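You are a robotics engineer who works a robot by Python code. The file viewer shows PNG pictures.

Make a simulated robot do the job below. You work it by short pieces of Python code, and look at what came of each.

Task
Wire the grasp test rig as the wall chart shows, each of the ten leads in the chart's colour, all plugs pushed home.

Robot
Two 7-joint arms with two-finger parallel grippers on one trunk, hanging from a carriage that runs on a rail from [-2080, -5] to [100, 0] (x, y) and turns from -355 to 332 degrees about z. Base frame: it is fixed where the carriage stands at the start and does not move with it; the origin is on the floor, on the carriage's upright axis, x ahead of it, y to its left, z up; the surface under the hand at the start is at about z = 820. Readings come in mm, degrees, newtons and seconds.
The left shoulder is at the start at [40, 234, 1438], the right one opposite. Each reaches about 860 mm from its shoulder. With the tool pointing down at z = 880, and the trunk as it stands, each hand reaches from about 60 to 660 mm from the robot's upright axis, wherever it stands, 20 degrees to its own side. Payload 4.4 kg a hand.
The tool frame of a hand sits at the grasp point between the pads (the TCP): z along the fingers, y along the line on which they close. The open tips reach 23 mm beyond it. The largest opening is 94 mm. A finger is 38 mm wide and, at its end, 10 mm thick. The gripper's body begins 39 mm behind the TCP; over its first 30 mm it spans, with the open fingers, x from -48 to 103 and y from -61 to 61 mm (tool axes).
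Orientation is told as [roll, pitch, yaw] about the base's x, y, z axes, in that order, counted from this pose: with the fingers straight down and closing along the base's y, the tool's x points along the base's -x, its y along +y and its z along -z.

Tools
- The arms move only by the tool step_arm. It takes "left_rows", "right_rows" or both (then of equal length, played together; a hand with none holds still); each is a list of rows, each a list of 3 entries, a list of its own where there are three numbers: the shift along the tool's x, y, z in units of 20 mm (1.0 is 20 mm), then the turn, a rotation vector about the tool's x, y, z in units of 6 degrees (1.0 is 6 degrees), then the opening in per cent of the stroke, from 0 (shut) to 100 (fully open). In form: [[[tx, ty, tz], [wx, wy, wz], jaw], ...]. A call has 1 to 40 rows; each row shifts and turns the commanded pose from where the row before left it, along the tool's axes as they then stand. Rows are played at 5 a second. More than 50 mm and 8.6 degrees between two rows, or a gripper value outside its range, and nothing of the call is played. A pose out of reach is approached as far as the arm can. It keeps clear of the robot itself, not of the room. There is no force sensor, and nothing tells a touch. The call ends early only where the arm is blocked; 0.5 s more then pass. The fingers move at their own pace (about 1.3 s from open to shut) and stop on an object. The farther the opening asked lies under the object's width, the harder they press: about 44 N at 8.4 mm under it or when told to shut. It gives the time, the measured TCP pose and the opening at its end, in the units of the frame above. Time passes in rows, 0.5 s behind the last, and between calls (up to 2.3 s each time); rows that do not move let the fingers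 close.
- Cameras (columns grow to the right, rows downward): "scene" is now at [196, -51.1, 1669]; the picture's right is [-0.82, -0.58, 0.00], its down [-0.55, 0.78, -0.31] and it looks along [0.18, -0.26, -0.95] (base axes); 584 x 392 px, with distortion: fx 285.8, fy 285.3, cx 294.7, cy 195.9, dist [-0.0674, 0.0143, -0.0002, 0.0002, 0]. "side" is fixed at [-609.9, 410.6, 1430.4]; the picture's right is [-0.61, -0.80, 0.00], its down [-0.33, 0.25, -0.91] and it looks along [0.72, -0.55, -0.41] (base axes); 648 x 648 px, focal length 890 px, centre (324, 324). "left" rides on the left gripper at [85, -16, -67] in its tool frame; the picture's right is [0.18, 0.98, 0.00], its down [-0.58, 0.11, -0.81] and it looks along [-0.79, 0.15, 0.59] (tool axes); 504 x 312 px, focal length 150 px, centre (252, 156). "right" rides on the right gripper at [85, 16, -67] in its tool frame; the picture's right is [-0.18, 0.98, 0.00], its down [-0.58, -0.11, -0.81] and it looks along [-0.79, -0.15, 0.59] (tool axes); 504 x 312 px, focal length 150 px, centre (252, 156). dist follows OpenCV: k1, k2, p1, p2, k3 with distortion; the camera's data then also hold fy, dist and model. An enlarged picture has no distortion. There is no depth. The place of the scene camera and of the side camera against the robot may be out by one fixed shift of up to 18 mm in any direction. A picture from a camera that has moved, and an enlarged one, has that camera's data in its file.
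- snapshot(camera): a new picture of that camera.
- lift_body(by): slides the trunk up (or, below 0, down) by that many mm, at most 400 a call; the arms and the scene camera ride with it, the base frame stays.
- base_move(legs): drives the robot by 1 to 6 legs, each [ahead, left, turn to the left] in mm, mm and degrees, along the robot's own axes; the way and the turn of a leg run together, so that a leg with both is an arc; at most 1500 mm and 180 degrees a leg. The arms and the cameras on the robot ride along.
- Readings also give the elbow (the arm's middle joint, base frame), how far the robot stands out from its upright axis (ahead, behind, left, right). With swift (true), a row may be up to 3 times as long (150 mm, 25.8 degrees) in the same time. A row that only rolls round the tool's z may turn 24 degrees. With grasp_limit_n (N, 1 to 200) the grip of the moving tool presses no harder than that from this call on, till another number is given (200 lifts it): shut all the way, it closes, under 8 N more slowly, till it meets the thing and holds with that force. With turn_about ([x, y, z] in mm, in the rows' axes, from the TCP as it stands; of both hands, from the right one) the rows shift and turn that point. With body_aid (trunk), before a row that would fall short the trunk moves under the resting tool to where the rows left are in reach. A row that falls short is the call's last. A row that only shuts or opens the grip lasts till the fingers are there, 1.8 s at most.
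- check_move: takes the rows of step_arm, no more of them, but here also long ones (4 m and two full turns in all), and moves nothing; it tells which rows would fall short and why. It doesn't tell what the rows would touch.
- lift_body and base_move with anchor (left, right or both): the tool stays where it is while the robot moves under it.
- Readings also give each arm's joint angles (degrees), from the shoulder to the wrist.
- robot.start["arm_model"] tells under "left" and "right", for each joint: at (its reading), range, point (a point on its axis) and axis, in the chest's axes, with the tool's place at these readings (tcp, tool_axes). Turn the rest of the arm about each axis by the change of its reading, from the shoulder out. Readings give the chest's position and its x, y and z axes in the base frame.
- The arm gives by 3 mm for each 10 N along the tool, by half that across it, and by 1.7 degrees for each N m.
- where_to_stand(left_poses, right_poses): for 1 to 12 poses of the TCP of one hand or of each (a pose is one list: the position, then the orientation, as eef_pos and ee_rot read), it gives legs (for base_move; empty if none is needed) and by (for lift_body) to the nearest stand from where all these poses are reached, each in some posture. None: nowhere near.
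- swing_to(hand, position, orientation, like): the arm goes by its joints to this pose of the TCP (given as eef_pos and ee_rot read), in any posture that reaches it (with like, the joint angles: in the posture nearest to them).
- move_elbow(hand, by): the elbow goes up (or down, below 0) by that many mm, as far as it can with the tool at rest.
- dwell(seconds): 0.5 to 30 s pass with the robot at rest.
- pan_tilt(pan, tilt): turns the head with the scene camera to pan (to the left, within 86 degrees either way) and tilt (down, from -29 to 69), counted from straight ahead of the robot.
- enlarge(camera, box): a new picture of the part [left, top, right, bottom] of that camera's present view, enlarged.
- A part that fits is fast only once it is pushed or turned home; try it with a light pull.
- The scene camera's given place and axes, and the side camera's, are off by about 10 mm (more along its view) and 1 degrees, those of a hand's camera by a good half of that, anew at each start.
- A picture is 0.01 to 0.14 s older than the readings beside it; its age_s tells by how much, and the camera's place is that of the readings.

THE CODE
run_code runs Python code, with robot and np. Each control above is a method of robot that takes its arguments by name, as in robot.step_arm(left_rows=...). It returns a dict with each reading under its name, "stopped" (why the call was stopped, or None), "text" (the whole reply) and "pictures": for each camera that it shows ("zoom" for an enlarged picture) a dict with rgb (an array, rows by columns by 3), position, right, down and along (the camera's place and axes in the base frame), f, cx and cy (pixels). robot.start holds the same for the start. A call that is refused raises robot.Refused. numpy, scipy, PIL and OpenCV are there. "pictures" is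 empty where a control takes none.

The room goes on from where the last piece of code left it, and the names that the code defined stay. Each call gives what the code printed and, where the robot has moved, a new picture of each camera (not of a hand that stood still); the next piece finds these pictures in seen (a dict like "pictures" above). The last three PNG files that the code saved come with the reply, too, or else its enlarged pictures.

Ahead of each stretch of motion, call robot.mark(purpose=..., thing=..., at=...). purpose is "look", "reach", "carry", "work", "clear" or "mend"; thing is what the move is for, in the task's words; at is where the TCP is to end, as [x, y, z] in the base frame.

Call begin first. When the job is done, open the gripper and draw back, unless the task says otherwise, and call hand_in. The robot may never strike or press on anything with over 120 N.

Request:
begin()

```text
The code runs in /workdir/runs/start0.
time_s: 0.0
left_eef_pos: [482.2, -81.9, 1161.0]
left_ee_rot: [0.1, 0.1, 0.0]
left_finger_gap: 94.1
left_joint angles: [49.6, -3.2, -55.8, 86.1, 42.0, -114.4, 65.4]
left_elbow: [336.4, 186.4, 1207.8]
right_eef_pos: [357.0, -446.1, 1168.0]
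right_ee_rot: [-0.1, 0.0, 0.0]
right_finger_gap: 94.1
right_joint angles: [7.9, 83.5, -22.7, 122.3, 76.4, -81.1, 35.0]
right_elbow: [76.9, -603.2, 1390.3]
trunk travel left (down, up): [-575.0, 195.0]
robot x, y, heading: [1.9, -0.3, -0.1]
stands out: [533.0, 94.0, 300.0, 679.0]
chest position: [-0.4, 0.3, 1438.2]
chest axes: [[1.0, 0.0, 0.0], [0.0, 1.0, 0.0], [0.0, 0.0, 1.0]]
head pan, tilt: [-54.9, 71.7]
at 0 s; pictures: scene, right, left, side
```

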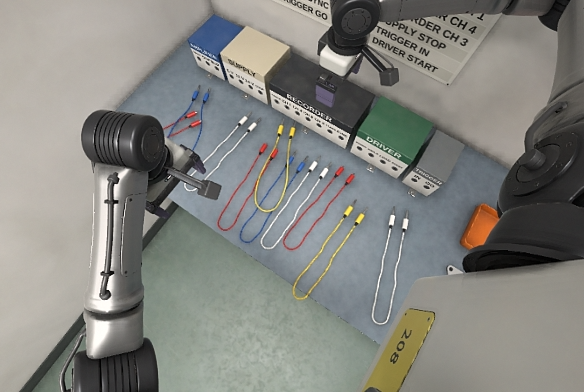

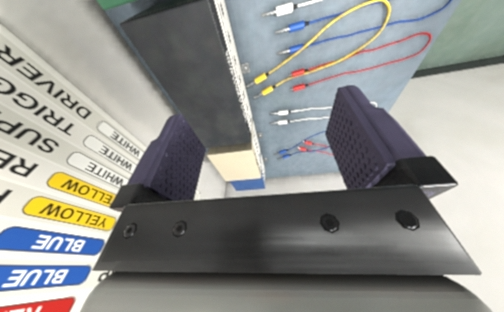

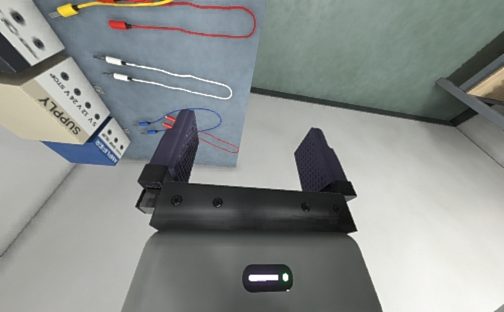

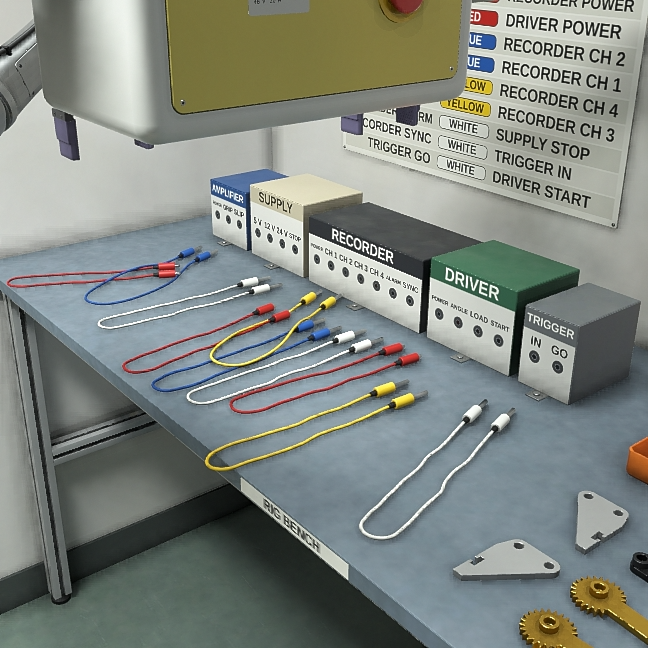

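```python
import pprint, numpy as np
s=robot.start
for k,v in s.items():
    if k=='pictures':
        for c,p in v.items():
            print(c,{kk:(vv if kk!='rgb' else vv.shape) for kk,vv in p.items()})
    else: print(k); pprint.pprint(v,width=200)
print([m for m in dir(robot) if not m.startswith('_')])
r=robot.enlarge(camera='side',box=[324,0,648,240])
r=robot.enlarge(camera='side',box=[200,160,440,340])
r=robot.enlarge(camera='side',box=[410,230,648,420])
```

```text
stopped
None
text
('time_s: 0.0\n'
 'left_eef_pos: [482.2, -81.9, 1161.0]\n'
 'left_ee_rot: [0.1, 0.1, 0.0]\n'
 'left_finger_gap: 94.1\n'
 'left_joint angles: [49.6, -3.2, -55.8, 86.1, 42.0, -114.4, 65.4]\n'
 'left_elbow: [336.4, 186.4, 1207.8]\n'
 'right_eef_pos: [357.0, -446.1, 1168.0]\n'
 'right_ee_rot: [-0.1, 0.0, 0.0]\n'
 'right_finger_gap: 94.1\n'
 'right_joint angles: [7.9, 83.5, -22.7, 122.3, 76.4, -81.1, 35.0]\n'
 'right_elbow: [76.9, -603.2, 1390.3]\n'
 'trunk travel left (down, up): [-575.0, 195.0]\n'
 'robot x, y, heading: [1.9, -0.3, -0.1]\n'
 'stands out: [533.0, 94.0, 300.0, 679.0]\n'
 'chest position: [-0.4, 0.3, 1438.2]\n'
 'chest axes: [[1.0, 0.0, 0.0], [0.0, 1.0, 0.0], [0.0, 0.0, 1.0]]\n'
 'head pan, tilt: [-54.9, 71.7]')
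time_s
0.0
left_eef_pos
[482.2, -81.9, 1161.0]
left_ee_rot
[0.1, 0.1, 0.0]
left_finger_gap
94.1
left_joint angles
[49.6, -3.2, -55.8, 86.1, 42.0, -114.4, 65.4]
left_elbow
[336.4, 186.4, 1207.8]
right_eef_pos
[357.0, -446.1, 1168.0]
right_ee_rot
[-0.1, 0.0, 0.0]
right_finger_gap
94.1
right_joint angles
[7.9, 83.5, -22.7, 122.3, 76.4, -81.1, 35.0]
right_elbow
[76.9, -603.2, 1390.3]
trunk travel left (down, up)
[-575.0, 195.0]
robot x, y, heading
[1.9, -0.3, -0.1]
stands out
[533.0, 94.0, 300.0, 679.0]
chest position
[-0.4, 0.3, 1438.2]
chest axes
[[1.0, 0.0, 0.0], [0.0, 1.0, 0.0], [0.0, 0.0, 1.0]]
head pan, tilt
[-54.9, 71.7]
scene {'position': array([ 196. ,  -51.1, 1669. ]), 'right': array([-0.8177, -0.5757,  0.    ]), 'down': array([-0.5464,  0.7761, -0.3147]), 'along': array([ 0.1811, -0.2573, -0.9492]), 'f': 285.8, 'cx': 294.7, 'cy': 195.9, 'fy': 285.3, 'dist': array([-0.0674,  0.0143, -0.0002,  0.0002,  0.    ]), 'model': 'radial', 'age_s': 0.027, 'rgb': (392, 584, 3)}
right {'position': array([ 271.4, -429.2, 1234. ]), 'right': array([ 0.1822,  0.9833, -0.002 ]), 'down': array([ 0.5803, -0.1059,  0.8075]), 'along': array([ 0.7938, -0.1483, -0.5899]), 'f': 150.0, 'cx': 252.0, 'cy': 156.0, 'age_s': 0.025, 'rgb': (312, 504, 3)}
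left {'position': array([ 397.1,  -98.2, 1229.9]), 'right': array([-0.1847,  0.9828, -0.001 ]), 'down': array([0.5823, 0.1102, 0.8055]), 'along': array([ 0.7917,  0.1483, -0.5926]), 'f': 150.0, 'cx': 252.0, 'cy': 156.0, 'age_s': 0.044, 'rgb': (312, 504, 3)}
side {'position': array([-609.9,  410.6, 1430.4]), 'right': array([-0.6066, -0.795 ,  0.    ]), 'down': array([-0.3299,  0.2517, -0.9098]), 'along': array([ 0.7233, -0.5519, -0.415 ]), 'f': 890.2, 'cx': 324.0, 'cy': 324.0, 'age_s': 0.03, 'rgb': (648, 648, 3)}
arm_model
{'left': {'at': [49.62, -3.25, -55.77, 86.1, 42.0, -114.44, 65.35],
          'axis': [[0.0, -1.0, 0.0], [0.6479, 0.0, 0.7618], [-0.7605, 0.0566, 0.6468], [-0.5599, -0.5617, -0.6092], [-0.3797, 0.8274, -0.4138], [-0.9089, -0.4171, 0.0], [0.0, 0.0001, 1.0]],
          'point': [[40.0, 161.4, 0.0], [40.0, 234.4, 0.0], [125.4, 228.0, -72.7], [335.1, 187.3, -227.9], [397.7, 101.1, -205.9], [481.7, -82.0, -114.3], [481.7, -82.0, -169.3]],
          'range': [[-66.0, 170.0], [-23.0, 147.0], [-147.0, 147.0], [2.0, 144.0], [-164.0, 164.0], [-115.0, 115.0], [-172.0, 172.0]],
          'slides': [False, False, False, False, False, False, False],
          'tcp': [481.7, -82.0, -276.3],
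          'tool_axes': [[-1.0, -0.0001, 0.0], [-0.0001, 1.0, -0.0001], [0.0, -0.0001, -1.0]]},
 'right': {'at': [7.86, 83.46, -22.75, 122.32, 76.42, -81.14, 35.04],
           'axis': [[0.0, -1.0, 0.0], [-0.9906, 0.0, -0.1368], [0.0156, -0.9935, -0.1128], [0.2576, -0.105, 0.9605], [0.8081, 0.5684, -0.1546], [0.5754, -0.8178, 0.0006], [-0.0001, -0.0009, -1.0]],
           'point': [[40.0, -161.4, 0.0], [40.0, -234.3, 0.0], [41.8, -346.0, -12.7], [76.0, -605.0, -50.2], [176.8, -571.3, -73.5], [355.6, -445.5, -107.7], [355.6, -445.6, -162.7]],
           'range': [[-66.0, 170.0], [-23.0, 147.0], [-147.0, 147.0], [2.0, 144.0], [-164.0, 164.0], [-115.0, 115.0], [-172.0, 172.0]],
           'slides': [False, False, False, False, False, False, False],
           'tcp': [355.6, -445.7, -269.7],
           'tool_axes': [[-1.0, -0.0015, 0.0001], [-0.0015, 1.0, -0.0009], [-0.0001, -0.0009, -1.0]]}}
['Refused', 'start']
at 0 s; pictures: 002_zoom.png, 003_zoom.png, 004_zoom.png
```

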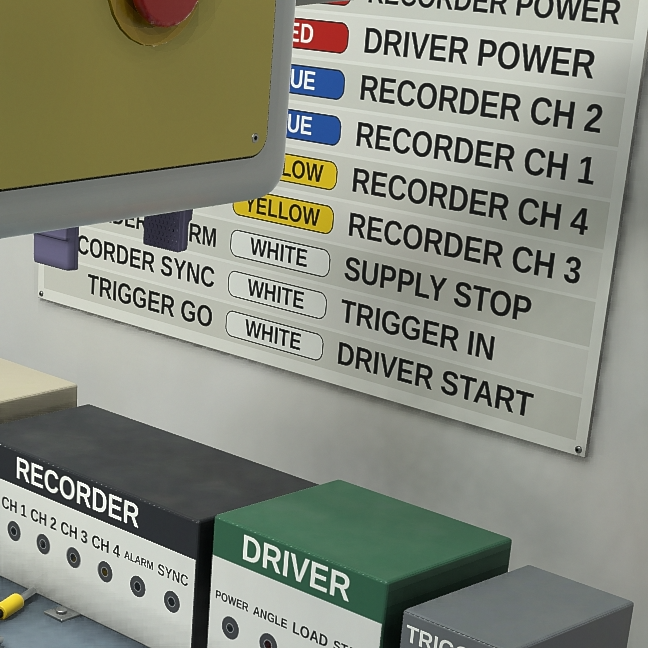

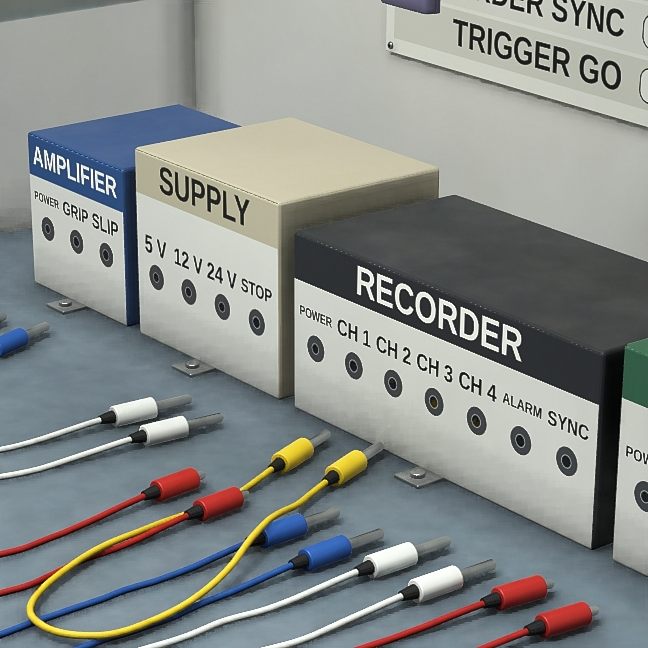

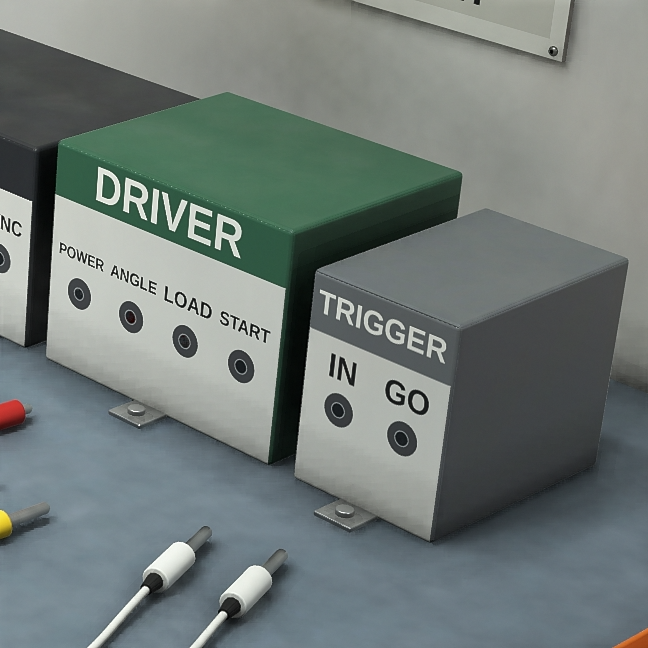

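```python
r=robot.enlarge(camera='scene',box=[270,0,500,110])
r=robot.enlarge(camera='right',box=[0,0,160,312])
r=robot.enlarge(camera='scene',box=[150,70,440,330])
```

```text
at 0 s; pictures: 005_zoom.png, 006_zoom.png, 007_zoom.png
```

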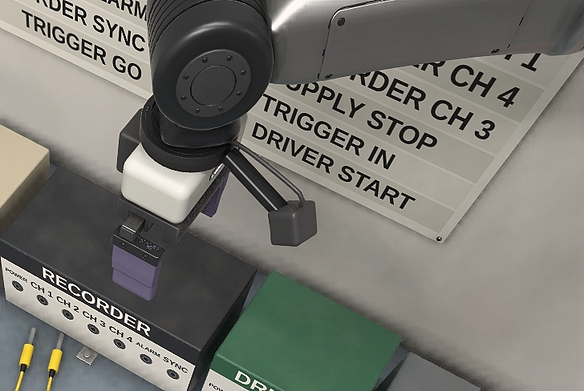

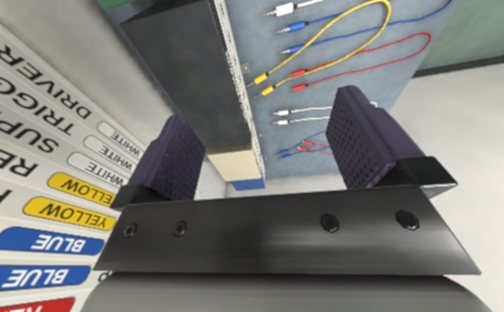

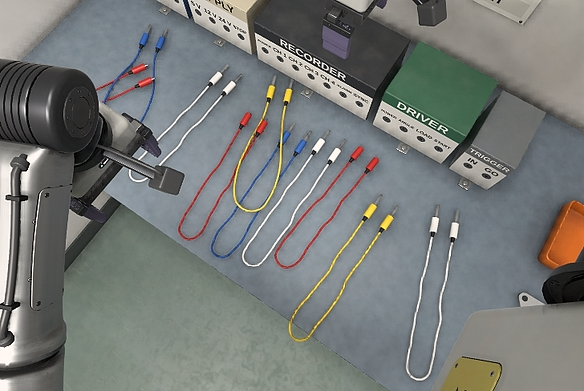

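```python
import cv2, numpy as np
from PIL import Image, ImageDraw
from scipy.spatial.transform import Rotation as Rot
np.set_printoptions(precision=1,suppress=True,linewidth=180)
def Rcam(p): return np.stack([p['right'],p['down'],p['along']],1).astype(float)
def Kof(p): return np.array([[p['f'],0,p['cx']],[0,p.get('fy',p['f']),p['cy']],[0,0,1.]])
def ray(p,uv):
    if p.get('dist') is not None:
        xy=cv2.undistortPointsIter(np.array([[uv]],float),Kof(p),np.array(p['dist'],float),None,None,(3,50,1e-9))[0,0]
    else: xy=np.array([(uv[0]-p['cx'])/p['f'],(uv[1]-p['cy'])/p.get('fy',p['f'])])
    d=Rcam(p)@np.array([xy[0],xy[1],1.]); return np.array(p['position'],float),d/np.linalg.norm(d)
def proj(p,X):
    X=np.atleast_2d(np.array(X,float)); c=(X-p['position'])@Rcam(p)
    d=np.array(p['dist'],float) if p.get('dist') is not None else np.zeros(5)
    return cv2.projectPoints(c,np.zeros(3),np.zeros(3),Kof(p),d)[0][:,0]
def onz(p,uv,z):
    o,d=ray(p,uv); return o+d*(z-o[2])/d[2]
def ony(p,uv,y):
    o,d=ray(p,uv); return o+d*(y-o[1])/d[1]
def tri(obs):
    A=np.zeros((3,3));b=np.zeros(3);rs=[ray(p,uv) for p,uv in obs]
    for o,d in rs:
        M=np.eye(3)-np.outer(d,d);A+=M;b+=M@o
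    X=np.linalg.solve(A,b)
    return X,[round(float(np.linalg.norm(np.cross(X-o,d))),1) for o,d in rs]
P0=robot.start['pictures']
sc,sd=P0['scene'],P0['side']
for n,a,b in [('trig GO',(430,187),(557,367)),('trig IN',(420,181),(534,357)),('drv start',(396,170),(498,340)),('white plug',(405,224),(501,421)),('amp corner',(188,42),(211,178)),('trig top FR',(445,184),(578,326)),('chart BR',(451,85),(616,228))]:
    print(n,*tri([(sc,a),(sd,b)]))
for uv in [(171,202),(365,345),(115,108)]: print(onz(sc,uv,820))
print({k:v for k,v in r['pictures']['zoom'].items() if k!='rgb'}, r['pictures']['zoom']['rgb'].shape)
print(r.keys())
```

```text
trig GO [  43.4 -501.5  885.3] [15.6, 15.6]
trig IN [  78.1 -497.3  888.6] [17.4, 17.4]
drv start [ 149.9 -495.8  884. ] [11.1, 11.1]
white plug [  39.4 -384.2  840.8] [9.4, 9.4]
amp corner [ 939.5 -484.   948.2] [1.6, 1.6]
trig top FR [  23.4 -500.   951.3] [9.9, 9.9]
chart BR [ 154.6 -754.4 1003.1] [14.0, 14.0]
[664.6 -40.5 820. ]
[-44.4 -41.5 820. ]
[1081.6 -181.4  820. ]
{'position': array([ 196. ,  -51.1, 1669. ]), 'right': array([-0.8, -0.6,  0. ]), 'down': array([-0.5,  0.8, -0.3]), 'along': array([ 0.2, -0.3, -0.9]), 'f': 416.5, 'cx': 291.5, 'cy': 189.2, 'age_s': 0.027} (391, 584, 3)
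dict_keys(['stopped', 'text', '1.46 times; it has an f, cx and cy of its own', 'pictures'])
at 0 s; pictures: none, as the robot has not moved
```

```python
robot.mark(purpose='look',thing='wall chart',at=[357,-446,1168])
r=robot.pan_tilt(pan=-68,tilt=38)
print(r['text']); print({k:(v.tolist() if hasattr(v,'tolist') else v) for k,v in r['pictures'].get('scene',{}).items() if k!='rgb'})
```

```text
time_s: 1.4
left_eef_pos: [482.2, -81.9, 1161.0]
left_ee_rot: [0.1, 0.1, 0.0]
left_finger_gap: 94.1
left_joint angles: [49.6, -3.2, -55.8, 86.1, 42.0, -114.4, 65.4]
left_elbow: [336.4, 186.4, 1207.8]
right_eef_pos: [357.0, -446.1, 1168.0]
right_ee_rot: [0.0, 0.0, 0.0]
right_finger_gap: 94.1
right_joint angles: [7.9, 83.5, -22.7, 122.3, 76.4, -81.1, 35.0]
right_elbow: [76.9, -603.2, 1390.3]
trunk travel left (down, up): [-575.0, 195.0]
robot x, y, heading: [1.9, -0.3, -0.1]
stands out: [533.0, 94.0, 300.0, 679.0]
chest position: [-0.4, 0.3, 1438.2]
chest axes: [[1.0, 0.0, 0.0], [0.0, 1.0, 0.0], [0.0, 0.0, 1.0]]
head pan, tilt: [-68.1, 38.0]
{}
at 1 s; pictures: scene, side
```

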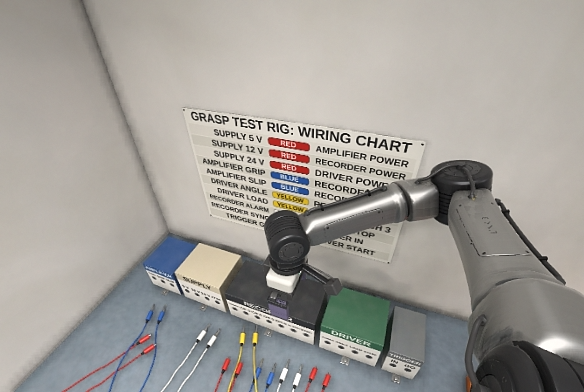

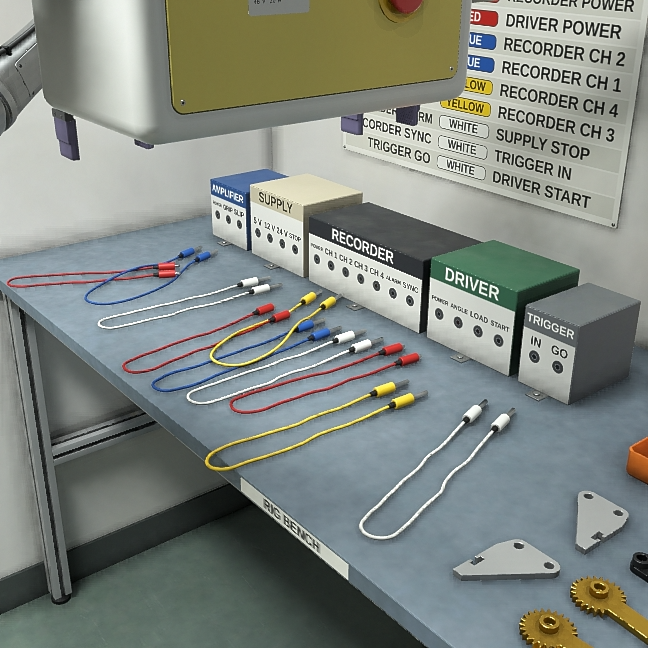

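```python
S1=seen['scene']
print({k:(np.array(v).tolist()) for k,v in S1.items() if k!='rgb'})
def Z(cam,box): return robot.enlarge(camera=cam,box=[int(b) for b in box])['pictures']['zoom']
z1=Z('scene',[180,100,430,268])
z2=Z('scene',[180,140,320,235])
z3=Z('scene',[50,225,300,392])
```

```text
{'position': [202.0, -104.3, 1721.9], 'right': [-0.9277, -0.3734, 0.0], 'down': [-0.2298, 0.5708, -0.7883], 'along': [0.2943, -0.7313, -0.6153], 'f': 285.8, 'cx': 294.7, 'cy': 195.9, 'fy': 285.3, 'dist': [-0.0674, 0.0143, -0.0002, 0.0002, 0.0], 'model': 'radial', 'age_s': 0.021}
at 1 s; pictures: 010_zoom.png, 011_zoom.png, 012_zoom.png
```

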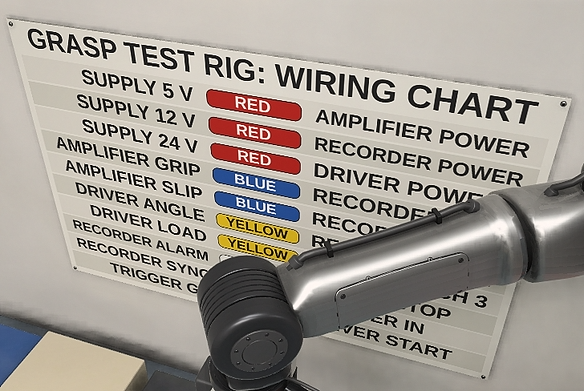

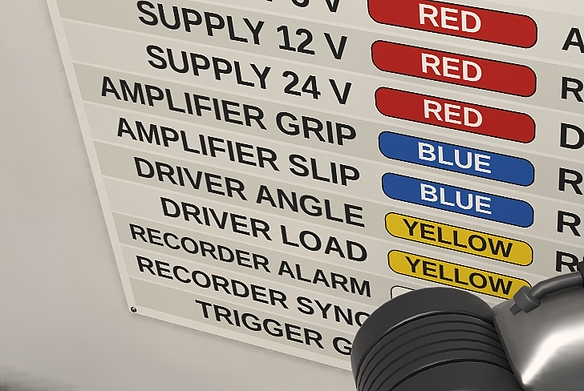

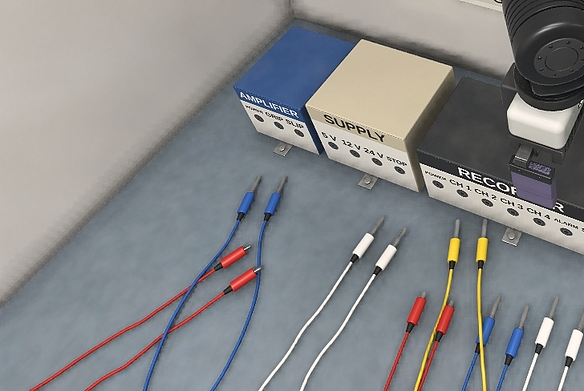

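```python
z1=Z('side',[330,330,440,440])
z2=Z('side',[230,265,340,375])
z3=Z('side',[130,220,240,330])
```

```text
at 1 s; pictures: 013_zoom.png, 014_zoom.png, 015_zoom.png
```

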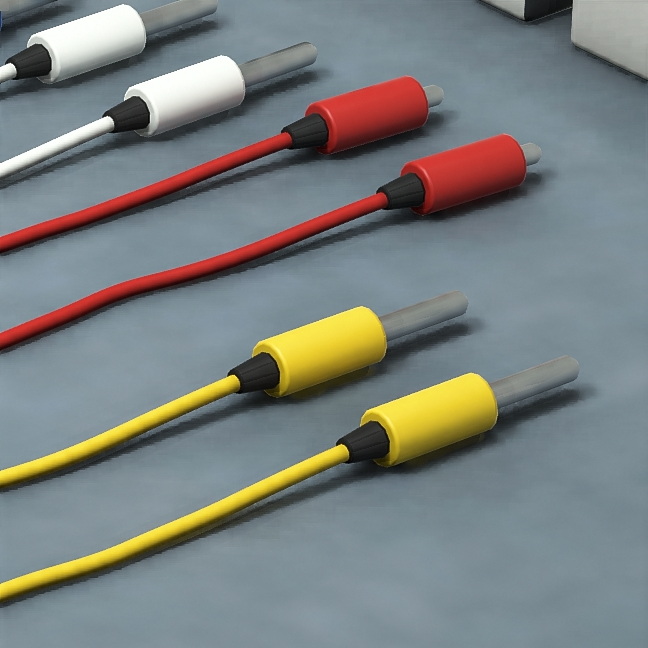

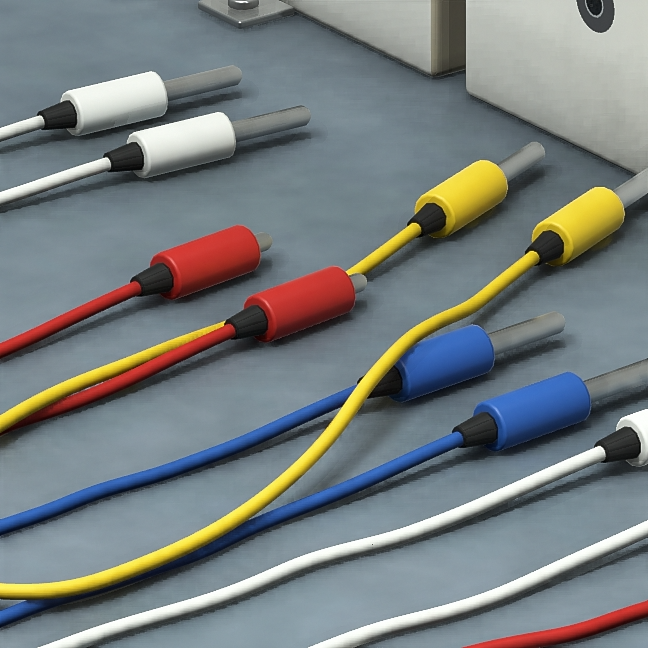

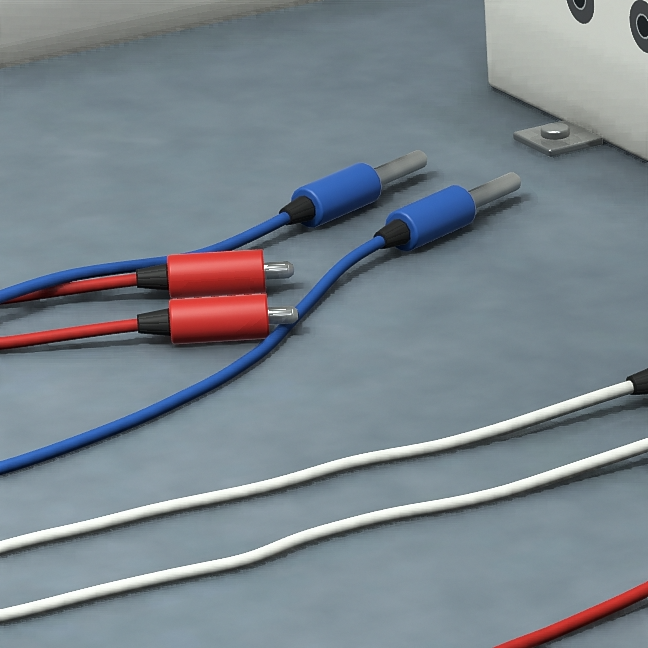

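```python
import os,pickle
def save(img,name): Image.fromarray(img).save(name)
sideZ=[Z('side',b) for b in ([200,170,320,290],[300,205,430,335],[420,260,590,430])]
sceneZ=[Z('scene',b) for b in ([135,235,245,309],[220,280,330,354],[315,312,435,392])]
def blobs(p,thr=110,amin=30,amax=3000,show=None):
    g=cv2.cvtColor(p['rgb'],cv2.COLOR_RGB2GRAY)
    m=(g<thr).astype(np.uint8)
    cs,_=cv2.findContours(m,cv2.RETR_LIST,cv2.CHAIN_APPROX_NONE)
    out=[]
    for c in cs:
        a=cv2.contourArea(c)
        if len(c)<12 or a<amin or a>amax: continue
        e=cv2.fitEllipse(c); ae=np.pi*e[1][0]*e[1][1]/4
        if abs(a/ae-1)<0.04 and min(e[1])/max(e[1])>0.35: out.append(e)
    return sorted(out,key=lambda e:e[0][0])
for p in sideZ+sceneZ:
    print([(round(e[0][0],1),round(e[0][1],1),round(e[1][0]),round(e[1][1])) for e in blobs(p,thr=130,amin=60)])
save(np.hstack([p['rgb'] for p in sideZ]),'a.png');save(np.hstack([p['rgb'][:390] for p in sceneZ]),'b.png')
```

```text
[(81.9, 178.6, 8, 17), (81.9, 178.4, 6, 14), (95.6, 241.3, 23, 48), (153.0, 267.2, 24, 48), (212.2, 293.7, 25, 49), (228.4, 237.3, 7, 12), (312.8, 338.6, 26, 50), (377.4, 367.5, 27, 51), (426.5, 174.0, 14, 22), (444.3, 397.5, 28, 52), (513.1, 428.4, 29, 53), (519.0, 367.5, 10, 20), (519.0, 367.4, 14, 28), (535.8, 370.2, 8, 11), (616.5, 409.6, 7, 16), (616.5, 409.6, 11, 20), (631.2, 481.2, 31, 54)]
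[(70.6, 203.8, 7, 14), (70.8, 203.6, 10, 18), (84.1, 269.7, 28, 50), (154.4, 301.2, 29, 51), (227.0, 333.8, 30, 51), (286.6, 193.3, 20, 39), (286.7, 193.3, 37, 61), (302.4, 367.6, 31, 53), (381.1, 402.9, 33, 54), (462.5, 439.4, 35, 55), (547.4, 477.4, 36, 56)]
[(61.4, 147.2, 10, 16), (61.4, 147.3, 7, 13), (72.6, 205.3, 29, 44), (145.0, 237.7, 31, 46), (214.3, 213.4, 15, 22), (214.3, 213.2, 11, 16), (220.5, 271.6, 32, 47), (299.0, 306.8, 33, 48), (435.4, 368.1, 36, 50), (524.4, 408.0, 38, 51), (547.0, 357.0, 18, 25), (547.0, 357.0, 27, 36)]
[(107.9, 224.8, 9, 26), (154.3, 241.9, 9, 26), (201.9, 259.5, 10, 26), (281.4, 288.9, 10, 27), (332.2, 307.7, 11, 27), (384.0, 326.9, 11, 27), (436.9, 346.5, 11, 28), (526.6, 379.6, 11, 28)]
[(61.7, 263.7, 18, 24), (87.7, 150.2, 11, 28), (144.6, 171.3, 12, 28), (202.9, 192.9, 12, 29), (239.3, 156.4, 10, 19), (239.4, 156.3, 17, 35), (262.8, 215.0, 12, 29), (324.3, 237.8, 13, 30), (387.4, 261.1, 13, 31), (452.4, 285.1, 13, 31), (562.2, 325.8, 14, 33)]
[(67.7, 141.5, 12, 28), (129.3, 164.2, 12, 29), (149.6, 226.2, 14, 17), (188.5, 168.0, 6, 14), (193.1, 187.8, 13, 30), (258.4, 211.9, 13, 31), (369.3, 253.0, 13, 33), (386.5, 317.7, 13, 18), (440.3, 279.3, 14, 34), (461.8, 267.9, 8, 15), (462.0, 268.0, 10, 25)]
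at 1 s; pictures: a.png, b.png
```

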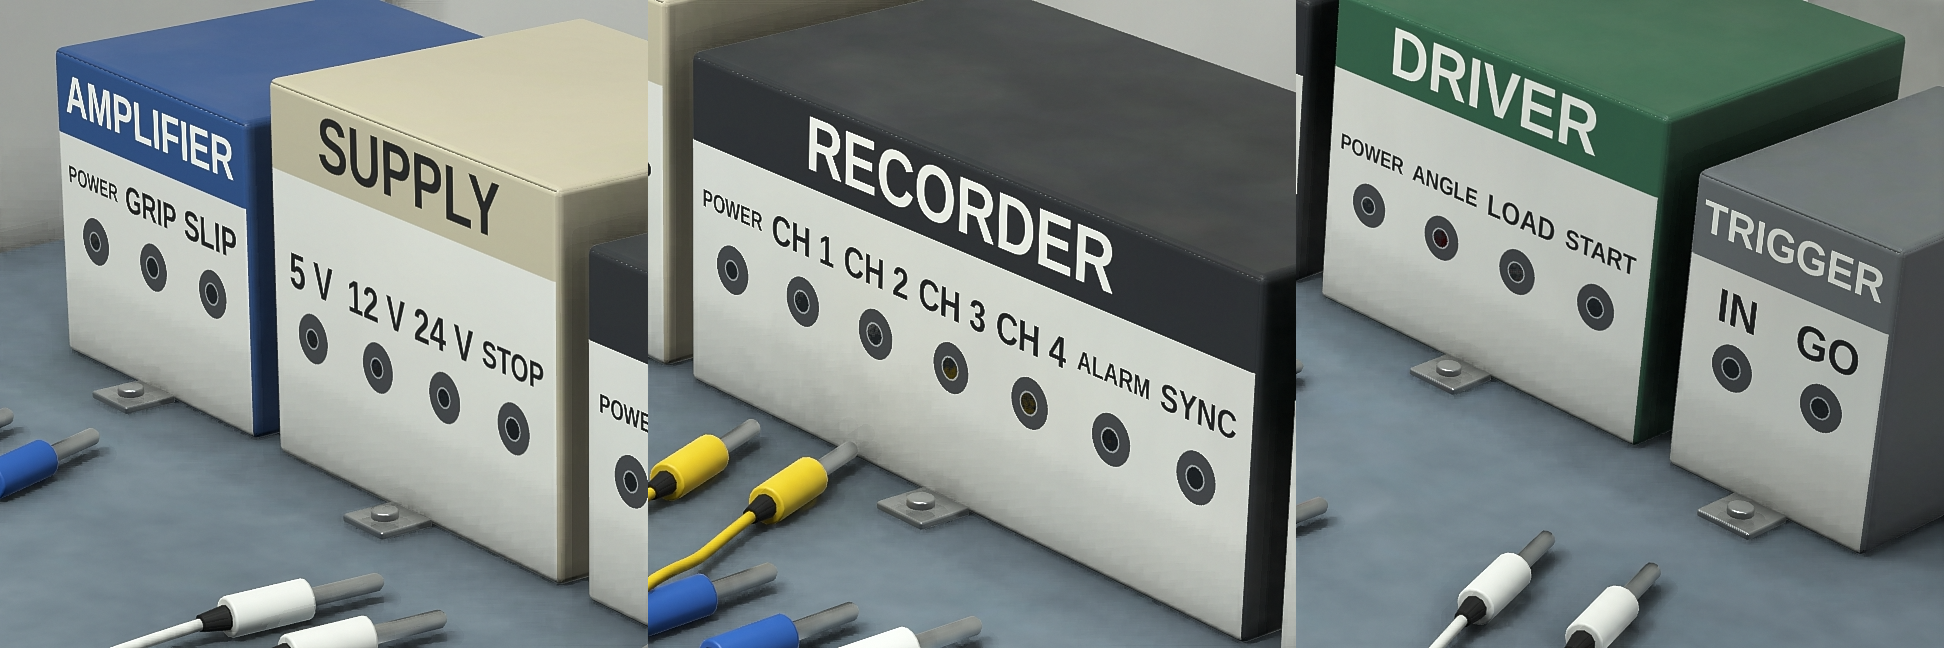

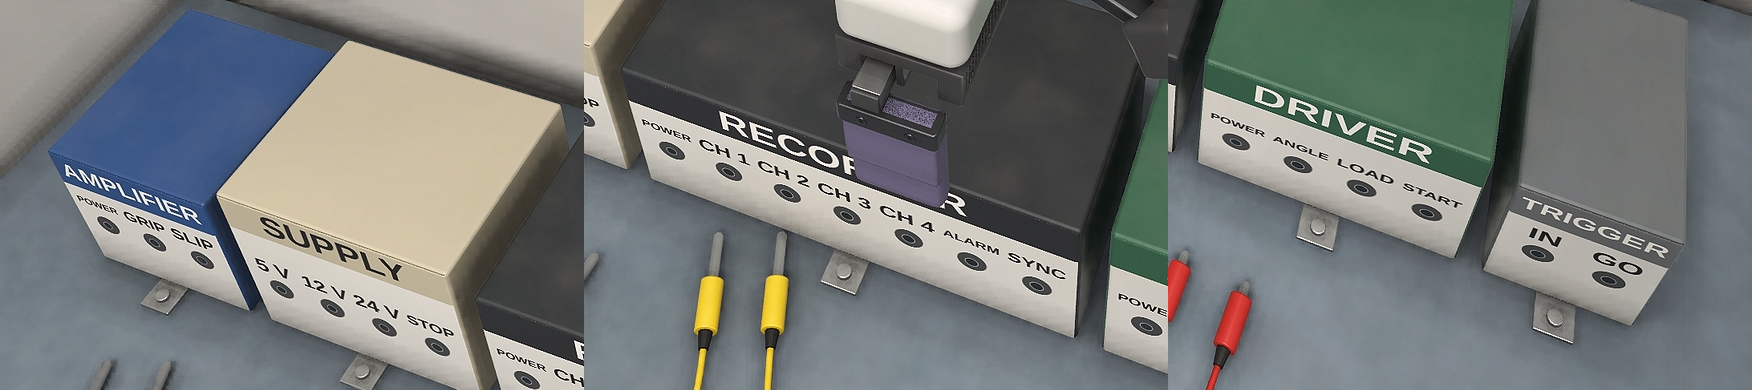

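```python
names=['A_PWR','A_GRIP','A_SLIP','S_5','S_12','S_24','S_STOP','R_PWR','R_1','R_2','R_3','R_4','R_ALARM','R_SYNC','D_PWR','D_ANGLE','D_LOAD','D_START','T_IN','T_GO']
sdo=[(sideZ[0],u) for u in [(95.6,241.3),(153.0,267.2),(212.2,293.7),(312.8,338.6),(377.4,367.5),(444.3,397.5),(513.1,428.4)]]+[(sideZ[1],u) for u in [(84.1,269.7),(154.4,301.2),(227.0,333.8),(302.4,367.6),(381.1,402.9),(462.5,439.4),(547.4,477.4)]]+[(sideZ[2],u) for u in [(72.6,205.3),(145.0,237.7),(220.5,271.6),(299.0,306.8),(435.4,368.1),(524.4,408.0)]]
sco=[(sceneZ[0],u) for u in [(107.9,224.8),(154.3,241.9),(201.9,259.5),(281.4,288.9),(332.2,307.7),(384.0,326.9),(436.9,346.5)]]+[(sceneZ[1],u) for u in [(87.7,150.2),(144.6,171.3),(202.9,192.9),(262.8,215.0),(324.3,237.8),(387.4,261.1),(452.4,285.1)]]+[(sceneZ[2],u) for u in [(67.7,141.5),(129.3,164.2),(193.1,187.8),(258.4,211.9),(369.3,253.0),(440.3,279.3)]]
SK0={}
for n,a,b in zip(names,sdo,sco):
    X,e=tri([a,b]); SK0[n]=X; print(n,X,e)
pl=[Z('scene',b) for b in ([120,290,240,371],[190,312,310,392],[260,325,360,392])]
save(np.hstack([p['rgb'][:388] for p in pl]),'b.png')
```

```text
A_PWR [ 890.8 -471.3  884.9] [5.5, 5.5]
A_GRIP [ 851.6 -472.3  884.7] [5.7, 5.7]
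A_SLIP [ 812.1 -473.2  884.7] [5.8, 5.8]
S_5 [ 748.  -474.6  884.8] [6.0, 6.0]
S_12 [ 708.2 -475.4  884.9] [6.2, 6.2]
S_24 [ 668.6 -476.2  884.9] [6.4, 6.4]
S_STOP [ 629.2 -477.   885. ] [6.6, 6.6]
R_PWR [ 564.2 -478.1  885.3] [6.9, 6.9]
R_1 [ 524.4 -478.8  885.5] [7.1, 7.1]
R_2 [ 484.6 -479.6  885.7] [7.3, 7.3]
R_3 [ 444.9 -480.3  885.9] [7.6, 7.6]
R_4 [ 405. -481.  886.] [7.8, 7.8]
R_ALARM [ 365.3 -481.7  886.2] [8.0, 8.0]
R_SYNC [ 325.4 -482.4  886.5] [8.3, 8.3]
D_PWR [ 260.4 -483.3  887.1] [8.7, 8.7]
D_ANGLE [ 220.7 -484.   887.4] [9.0, 9.0]
D_LOAD [ 180.8 -484.6  887.7] [9.3, 9.3]
D_START [ 141.1 -485.3  888.1] [9.6, 9.6]
T_IN [  76.3 -486.3  888.5] [10.1, 10.1]
T_GO [  36.4 -487.   888.9] [10.4, 10.4]
at 1 s; pictures: b.png
```

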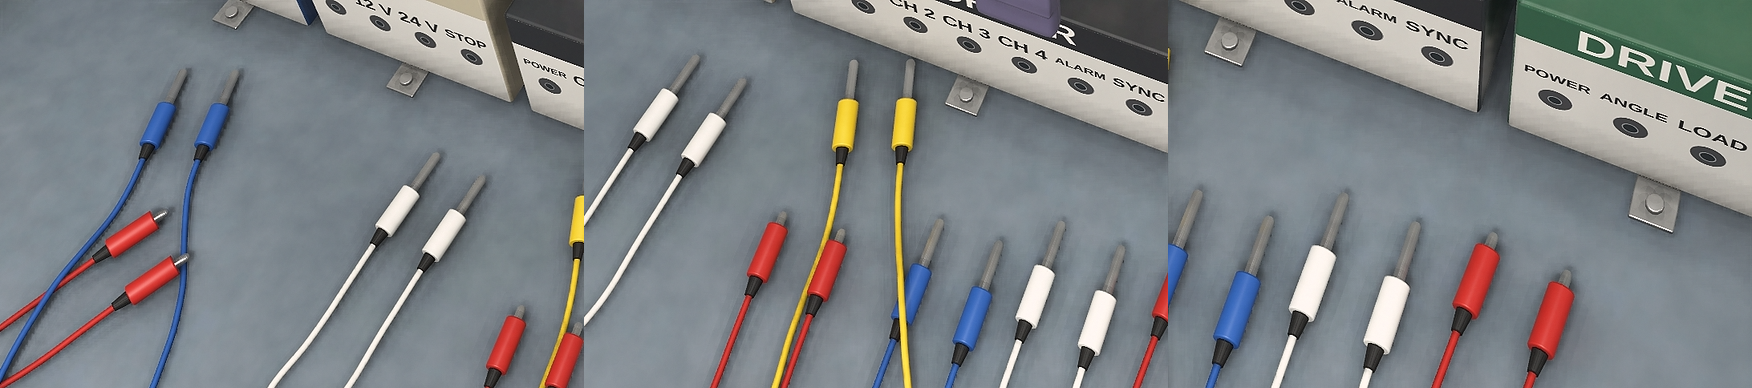

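```python
zg=Z('scene',[240,235,370,325])
def toolR(rot): return Rot.from_euler('xyz',rot,degrees=True).as_matrix()@np.diag([-1.,1,-1])
def drawtool(p,pos,rot,scale=2,ys=(0,)):
    im=Image.fromarray(p['rgb']).resize((p['rgb'].shape[1]*scale,p['rgb'].shape[0]*scale),Image.LANCZOS); d=ImageDraw.Draw(im)
    R=toolR(rot)
    def L(a,b,c): 
        u=proj(p,[np.array(pos)+R@np.array(a),np.array(pos)+R@np.array(b)])*scale; d.line([tuple(u[0]),tuple(u[1])],fill=c)
    for y in (-61,61):
        for z in (-39,-69):
            L([-48,y,z],[103,y,z],'red')
    for x in (-48,103):
        for z in (-39,-69): L([x,-61,z],[x,61,z],'red')
    for y in (-47,47,57):
        L([-19,y,23],[19,y,23],'lime');L([-19,y,23],[-19,y,-20],'lime');L([19,y,23],[19,y,-20],'lime')
    return im
drawtool(zg,[357,-446.1,1168],[0,0,0]).save('a.png')
zs=Z('side',[20,60,180,220]); zs2=Z('side',[310,50,450,190])
save(np.hstack([zs['rgb'],zs2['rgb']]),'b.png')
# box top heights
for n,u,v in [('amp',(sideZ[0],(57,48)),(sceneZ[0],(49,151))),('sup',(sideZ[0],(272,81)),(sceneZ[0],(218,195))),('sup2',(sideZ[0],(559,191)),(sceneZ[0],(447,278))),('rec',(sideZ[1],(46,55)),(sceneZ[1],(37,69))),('rec2',(sideZ[1],(620,276)),(sceneZ[1],(500,234))),('drv',(sideZ[2],(372,122)),(sceneZ[2],(323,159))),('trig',(sideZ[2],(603,253)),(sceneZ[2],(516,244))),('trig bottom',(sideZ[2],(566,551)),(sceneZ[2],(464,325))),('sup bottom',(sideZ[0],(281,449)),(sceneZ[0],(270,318)))]:
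    print(n,*tri([u,v]))
```

```text
amp [ 912.8 -471.4  954. ] [5.1, 5.1]
sup [ 771.  -475.3  972.7] [5.4, 5.4]
sup2 [ 603.8 -477.6  973.5] [5.7, 5.7]
rec [ 588.5 -479.3  957.8] [6.4, 6.4]
rec2 [ 300.  -483.9  961.2] [7.6, 7.6]
drv [ 118.7 -489.1  969.3] [9.6, 9.6]
trig [  13.6 -488.4  957.1] [10.6, 10.6]
trig bottom [  12.  -487.9  842.3] [10.8, 10.8]
sup bottom [ 771.9 -475.   836.4] [6.1, 6.1]
at 1 s; pictures: a.png, b.png
```

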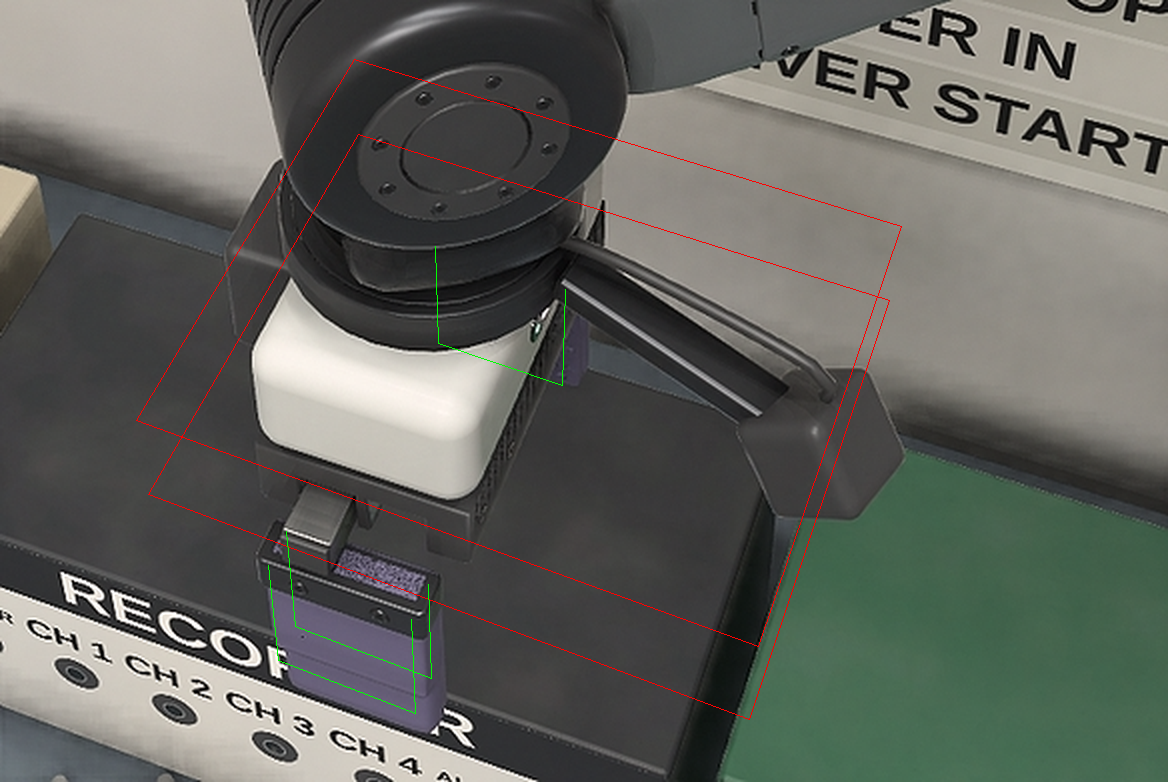

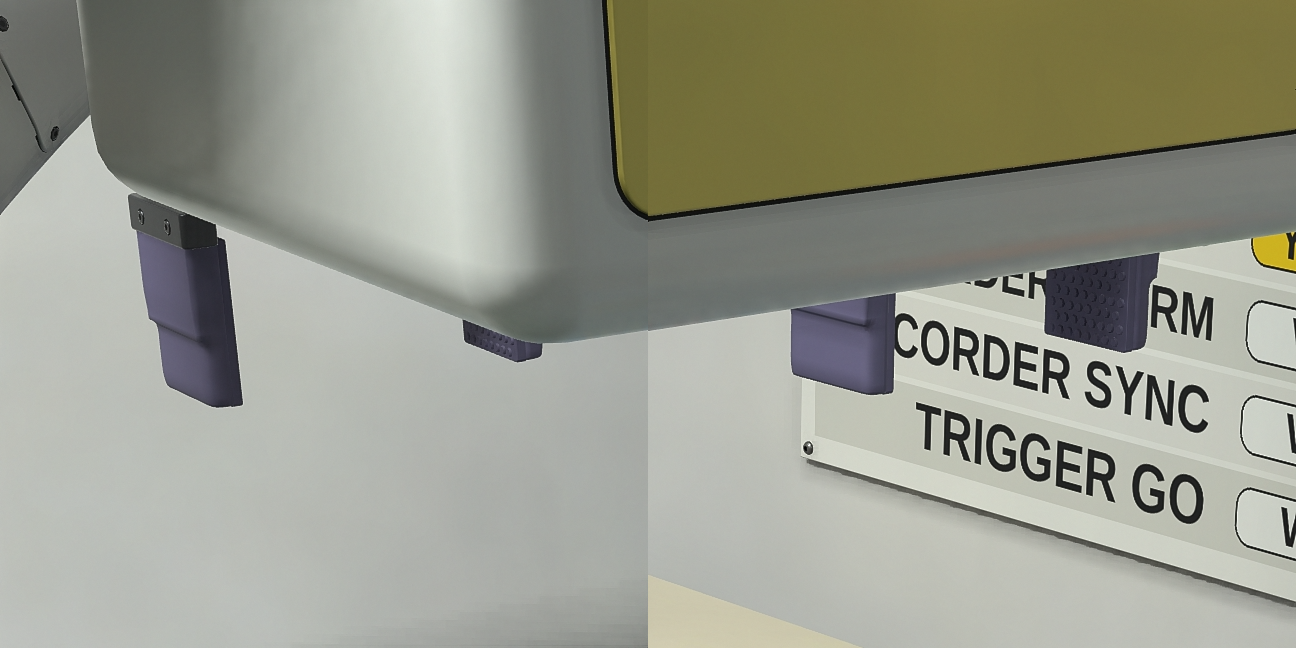

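```python
from scipy.optimize import least_squares
AM=robot.start['arm_model']
def fk(side,q):
    m=AM[side]; T=np.eye(4); pts=[]
    for i in range(7):
        a=np.array(m['axis'][i]);a=a/np.linalg.norm(a);p=np.array(m['point'][i])
        pts.append(T[:3,:3]@p+T[:3,3])
        R=Rot.from_rotvec(a*np.radians(q[i]-m['at'][i])).as_matrix();M=np.eye(4);M[:3,:3]=R;M[:3,3]=p-R@p;T=T@M
    return T[:3,:3]@np.array(m['tcp'])+T[:3,3],T[:3,:3]@np.array(m['tool_axes']).T,np.array(pts)
def ik(side,P,R,chest,head,q0,w=0.02):
    Rc=Rot.from_euler('z',head,degrees=True).as_matrix();Pc=Rc.T@(np.array(P)-chest);Rr=Rc.T@R
    lo,hi=np.array(AM[side]['range']).T
    def f(q):
        p,r,_=fk(side,q);return np.r_[p-Pc,200*Rot.from_matrix(r@Rr.T).as_rotvec(),w*(q-q0), 0.3*np.maximum(0,q-hi+15),0.3*np.maximum(0,lo+15-q)]
    s=least_squares(f,np.clip(q0,lo+1,hi-1),bounds=(lo,hi))
    return s.x,np.linalg.norm(s.fun[:6]),Rc@fk(side,s.x)[2][3]+chest
o,d=ray(sd,(150,143)); print('trunk corner',o+d*(-94-o[0])/d[0]); o,d=ray(sd,(455,99)); print(o+d*(-94-o[0])/d[0])
Rt=toolR([0,-17,-90])
for head,zc in [(-90,1238),(-90,1180),(-100,1200),(-80,1200)]:
    print(head,zc); q=np.array(AM['left']['at'])
    for P in [(500,-340,850),(500,-440,890),(700,-440,890),(891,-450,890),(830,-380,850),(300,-340,850),(150,-440,890),(36,-440,890),(20,-340,850)]:
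        q,e,el=ik('left',P,Rt,np.array([100,0,zc]),head,q); print('  ',P,q,round(e,1),el)
print(robot.where_to_stand(left_poses=[[x,y,z,0,-17,-90] for x,y,z in [(891,-455,890),(830,-380,850),(500,-340,850),(36,-455,890),(20,-340,850)]])['text'])
```

```text
trunk corner [ -94.   156.5 1299.8]
[ -94.  -116.2 1297.3]
-90 1238
   (500, -340, 850) [-19.3  45.4   3.5 124.9  37.9 -82.4  22.1] 0.0 [602.2  17.  980.5]
   (500, -440, 890) [  3.6  43.4  -4.5 114.2  40.4 -91.7  19.5] 0.0 [589.8 -88.2 966.5]
   (700, -440, 890) [  0.7  52.6  10.5  89.2  54.  -81.7  -7.1] 0.0 [ 635.4  -73.5 1015.5]
   (891, -450, 890) [ 37.5  55.5   2.2  30.7  51.8 -74.8 -48.3] 0.1 [ 643.9 -193.1 1089.6]
   (830, -380, 850) [  1.3  50.2  24.8  66.2  53.1 -79.1 -34.4] 0.0 [ 630.7  -73.5 1009.3]
   (300, -340, 850) [  -3.2   26.4  -25.7  131.9   13.3 -101.2   36.7] 0.1 [488.5 -49.  895.4]
   (150, -440, 890) [  40.2   22.1  -65.1  112.6   30.8 -101.    69.6] 0.0 [ 448.8 -280.8  973.1]
   (36, -440, 890) [  47.5    7.1  -74.5   99.7   31.7 -100.2   78.1] 0.0 [ 350.7 -322.5  990.7]
   (20, -340, 850) [  46.1    6.5  -88.9  107.5   29.8 -100.2   94.5] 0.0 [ 345.3 -311.2  978.1]
-90 1180
   (500, -340, 850) [-15.4  39.6  12.2 131.1  40.1 -96.8  17.4] 0.1 [578.3   6.2 897.9]
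   (500, -440, 890) [   7.7   44.9   -1.8  118.8   44.6 -100.1   21.4] 0.0 [ 598.  -106.6  920.5]
   (700, -440, 890) [  2.7  53.8  15.1  93.7  55.  -90.1  -5.8] 0.0 [641.6 -80.4 967.3]
   (891, -450, 890) [ 34.9  58.5   4.9  40.9  52.1 -82.6 -42.8] 0.0 [ 655.3 -176.  1039.4]
   (830, -380, 850) [  1.7  51.2  30.2  72.7  51.5 -87.9 -32.3] 0.0 [636.1 -73.5 958.5]
   (300, -340, 850) [  19.1   45.   -47.8  138.6   30.9 -101.5   63.5] 0.2 [ 583.  -151.9  921.3]
   (150, -440, 890) [  55.6   25.2  -74.8  117.2   44.5 -100.5   81. ] 0.0 [ 466.7 -334.7  987.9]
   (36, -440, 890) [  60.7    8.5  -81.1  104.1   45.3 -100.1   87.7] 0.0 [ 359.1 -369.4 1000.8]
   (20, -340, 850) [  60.     5.4  -94.3  113.2   43.3 -100.1  105.2] 0.0 [ 338.7 -364.4  990.3]
-100 1200
   (500, -340, 850) [ 34.4  97.5 -82.6 133.3  36.8 -44.9  71.3] 0.1 [ 694.8 -138.3 1217.4]
   (500, -440, 890) [ 43.5  90.9 -72.9 123.1  58.5 -54.3  53.6] 0.0 [ 689.1 -168.1 1188.9]
   (700, -440, 890) [ 46.3 100.3 -81.1  96.8  91.2 -38.3   7.7] 0.0 [ 696.2 -122.3 1228.8]
   (891, -450, 890) [ 43.6  87.3 -77.5  45.2 127.  -52.3 -44.6] 0.0 [ 684.3 -182.2 1169.9]
   (830, -380, 850) [ 38.4  99.1 -89.2  73.7 132.5 -31.2 -38.4] 0.0 [ 695.9 -128.3 1222.2]
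   (300, -340, 850) [ 30.   63.2 -70.  142.2  30.4 -86.8  85.6] 0.3 [ 621.3 -241.2 1036.2]
   (150, -440, 890) [  49.7   35.8  -71.7  123.3   41.8 -100.1   86. ] 0.0 [ 472.3 -361.3  999.7]
   (36, -440, 890) [  58.    19.   -80.3  110.5   43.8 -100.1   93.8] 0.0 [ 361.1 -403.  1011.3]
   (20, -340, 850) [  58.1   14.   -94.6  117.4   41.  -100.2  111.7] 0.0 [ 329.1 -399.3 1001.6]
-80 1200
   (500, -340, 850) [ 24.3  67.  -49.1 123.6  48.6 -70.9  41.9] 0.0 [ 683.5  -26.8 1055.3]
   (500, -440, 890) [ 38.6  55.5 -48.9 110.2  54.3 -80.6  33.9] 0.0 [ 656.3 -105.7 1031.7]
   (700, -440, 890) [ 37.6  64.7 -42.1  85.6  69.6 -70.    2.6] 0.0 [ 684.6  -67.2 1072.5]
   (891, -450, 890) [ 64.9  47.9 -41.9  16.3  70.9 -70.3 -49.4] 0.4 [ 641.1 -200.5 1107.8]
   (830, -380, 850) [ 35.4  68.6 -43.8  64.5  83.4 -61.1 -22.6] 0.0 [ 692.3  -47.1 1085.1]
   (300, -340, 850) [  24.9   35.7  -54.5  130.1   28.8 -100.1   55.3] 0.0 [ 559.  -112.8  918.4]
   (150, -440, 890) [  51.    13.7  -72.9  108.1   38.3 -100.4   69.7] 0.0 [ 447.8 -277.8  973.7]
   (36, -440, 890) [  53.8   -2.3  -78.2   95.1   37.  -100.1   75.5] 0.0 [ 345.7 -306.7  984.8]
   (20, -340, 850) [  52.5   -2.   -92.   105.6   36.3 -100.2   92.4] 0.0 [ 345.3 -297.5  972.2]
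legs: None
by: None
at 1 s; pictures: scene, side
```

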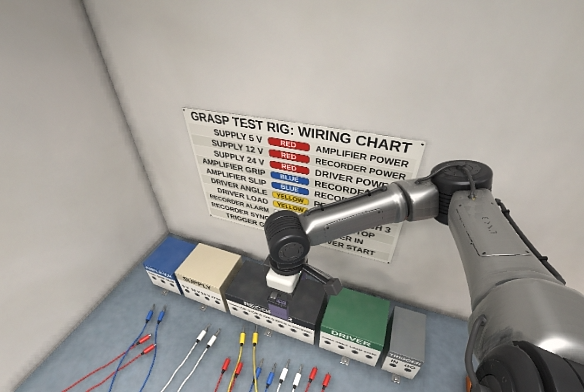

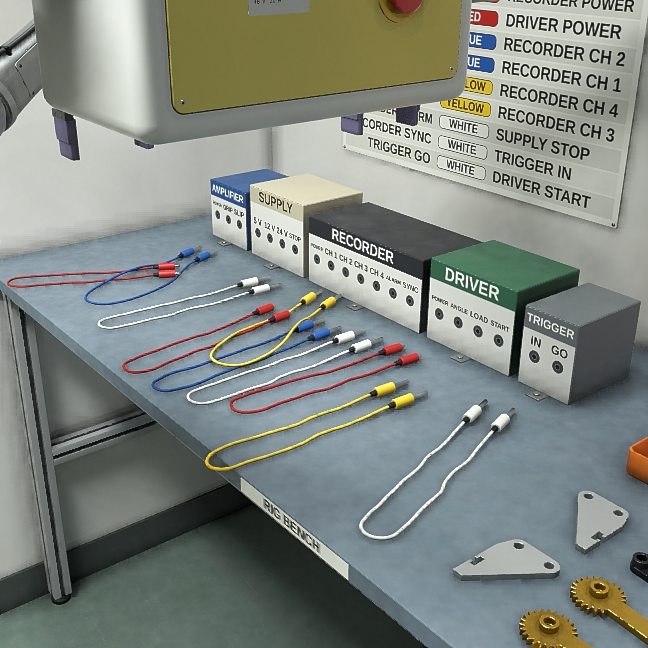

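```python
for S in ([(891,-455,890)],[(850,-455,890)],[(810,-455,890)],[(830,-380,850)],[(750,-455,890),(500,-340,850)],[(500,-340,850),(36,-455,890),(20,-340,850)],[(750,-455,890),(36,-455,890),(20,-340,850)],[(891,-455,890),(500,-340,850)]):
    print(S,robot.where_to_stand(left_poses=[[x,y,z,0,-17,-90] for x,y,z in S])['text'].replace('\n',' '))
for S in ([(891,-455,890)],[(500,-340,850),(36,-455,890),(20,-340,850)]):
    print('R',S,robot.where_to_stand(right_poses=[[x,y,z,0,-17,-90] for x,y,z in S])['text'].replace('\n',' '))
```

```text
[(891, -455, 890)] legs: None by: None
[(850, -455, 890)] legs: [[97.3, 0.2, 0.0], [0.0, 0.0, -90.0]] by: -400.0
[(810, -455, 890)] legs: [[97.3, 0.2, 0.0], [0.0, 0.0, -90.0]] by: -400.0
[(830, -380, 850)] legs: [[97.3, 0.2, 0.0], [0.0, 0.0, -90.0]] by: -400.0
[(750, -455, 890), (500, -340, 850)] legs: [[97.3, 0.2, 0.0], [0.0, 0.0, -90.0]] by: -300.0
[(500, -340, 850), (36, -455, 890), (20, -340, 850)] legs: [[0.0, 0.0, -60.0]] by: -200.0
[(750, -455, 890), (36, -455, 890), (20, -340, 850)] legs: [[97.3, 0.2, 0.0], [0.0, 0.0, -90.0]] by: -300.0
[(891, -455, 890), (500, -340, 850)] legs: None by: None
R [(891, -455, 890)] legs: [[97.3, 0.2, 0.0], [0.0, 0.0, 60.0]] by: -400.0
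R [(500, -340, 850), (36, -455, 890), (20, -340, 850)] legs: [] by: -100.0
at 1 s; pictures: scene, side
```

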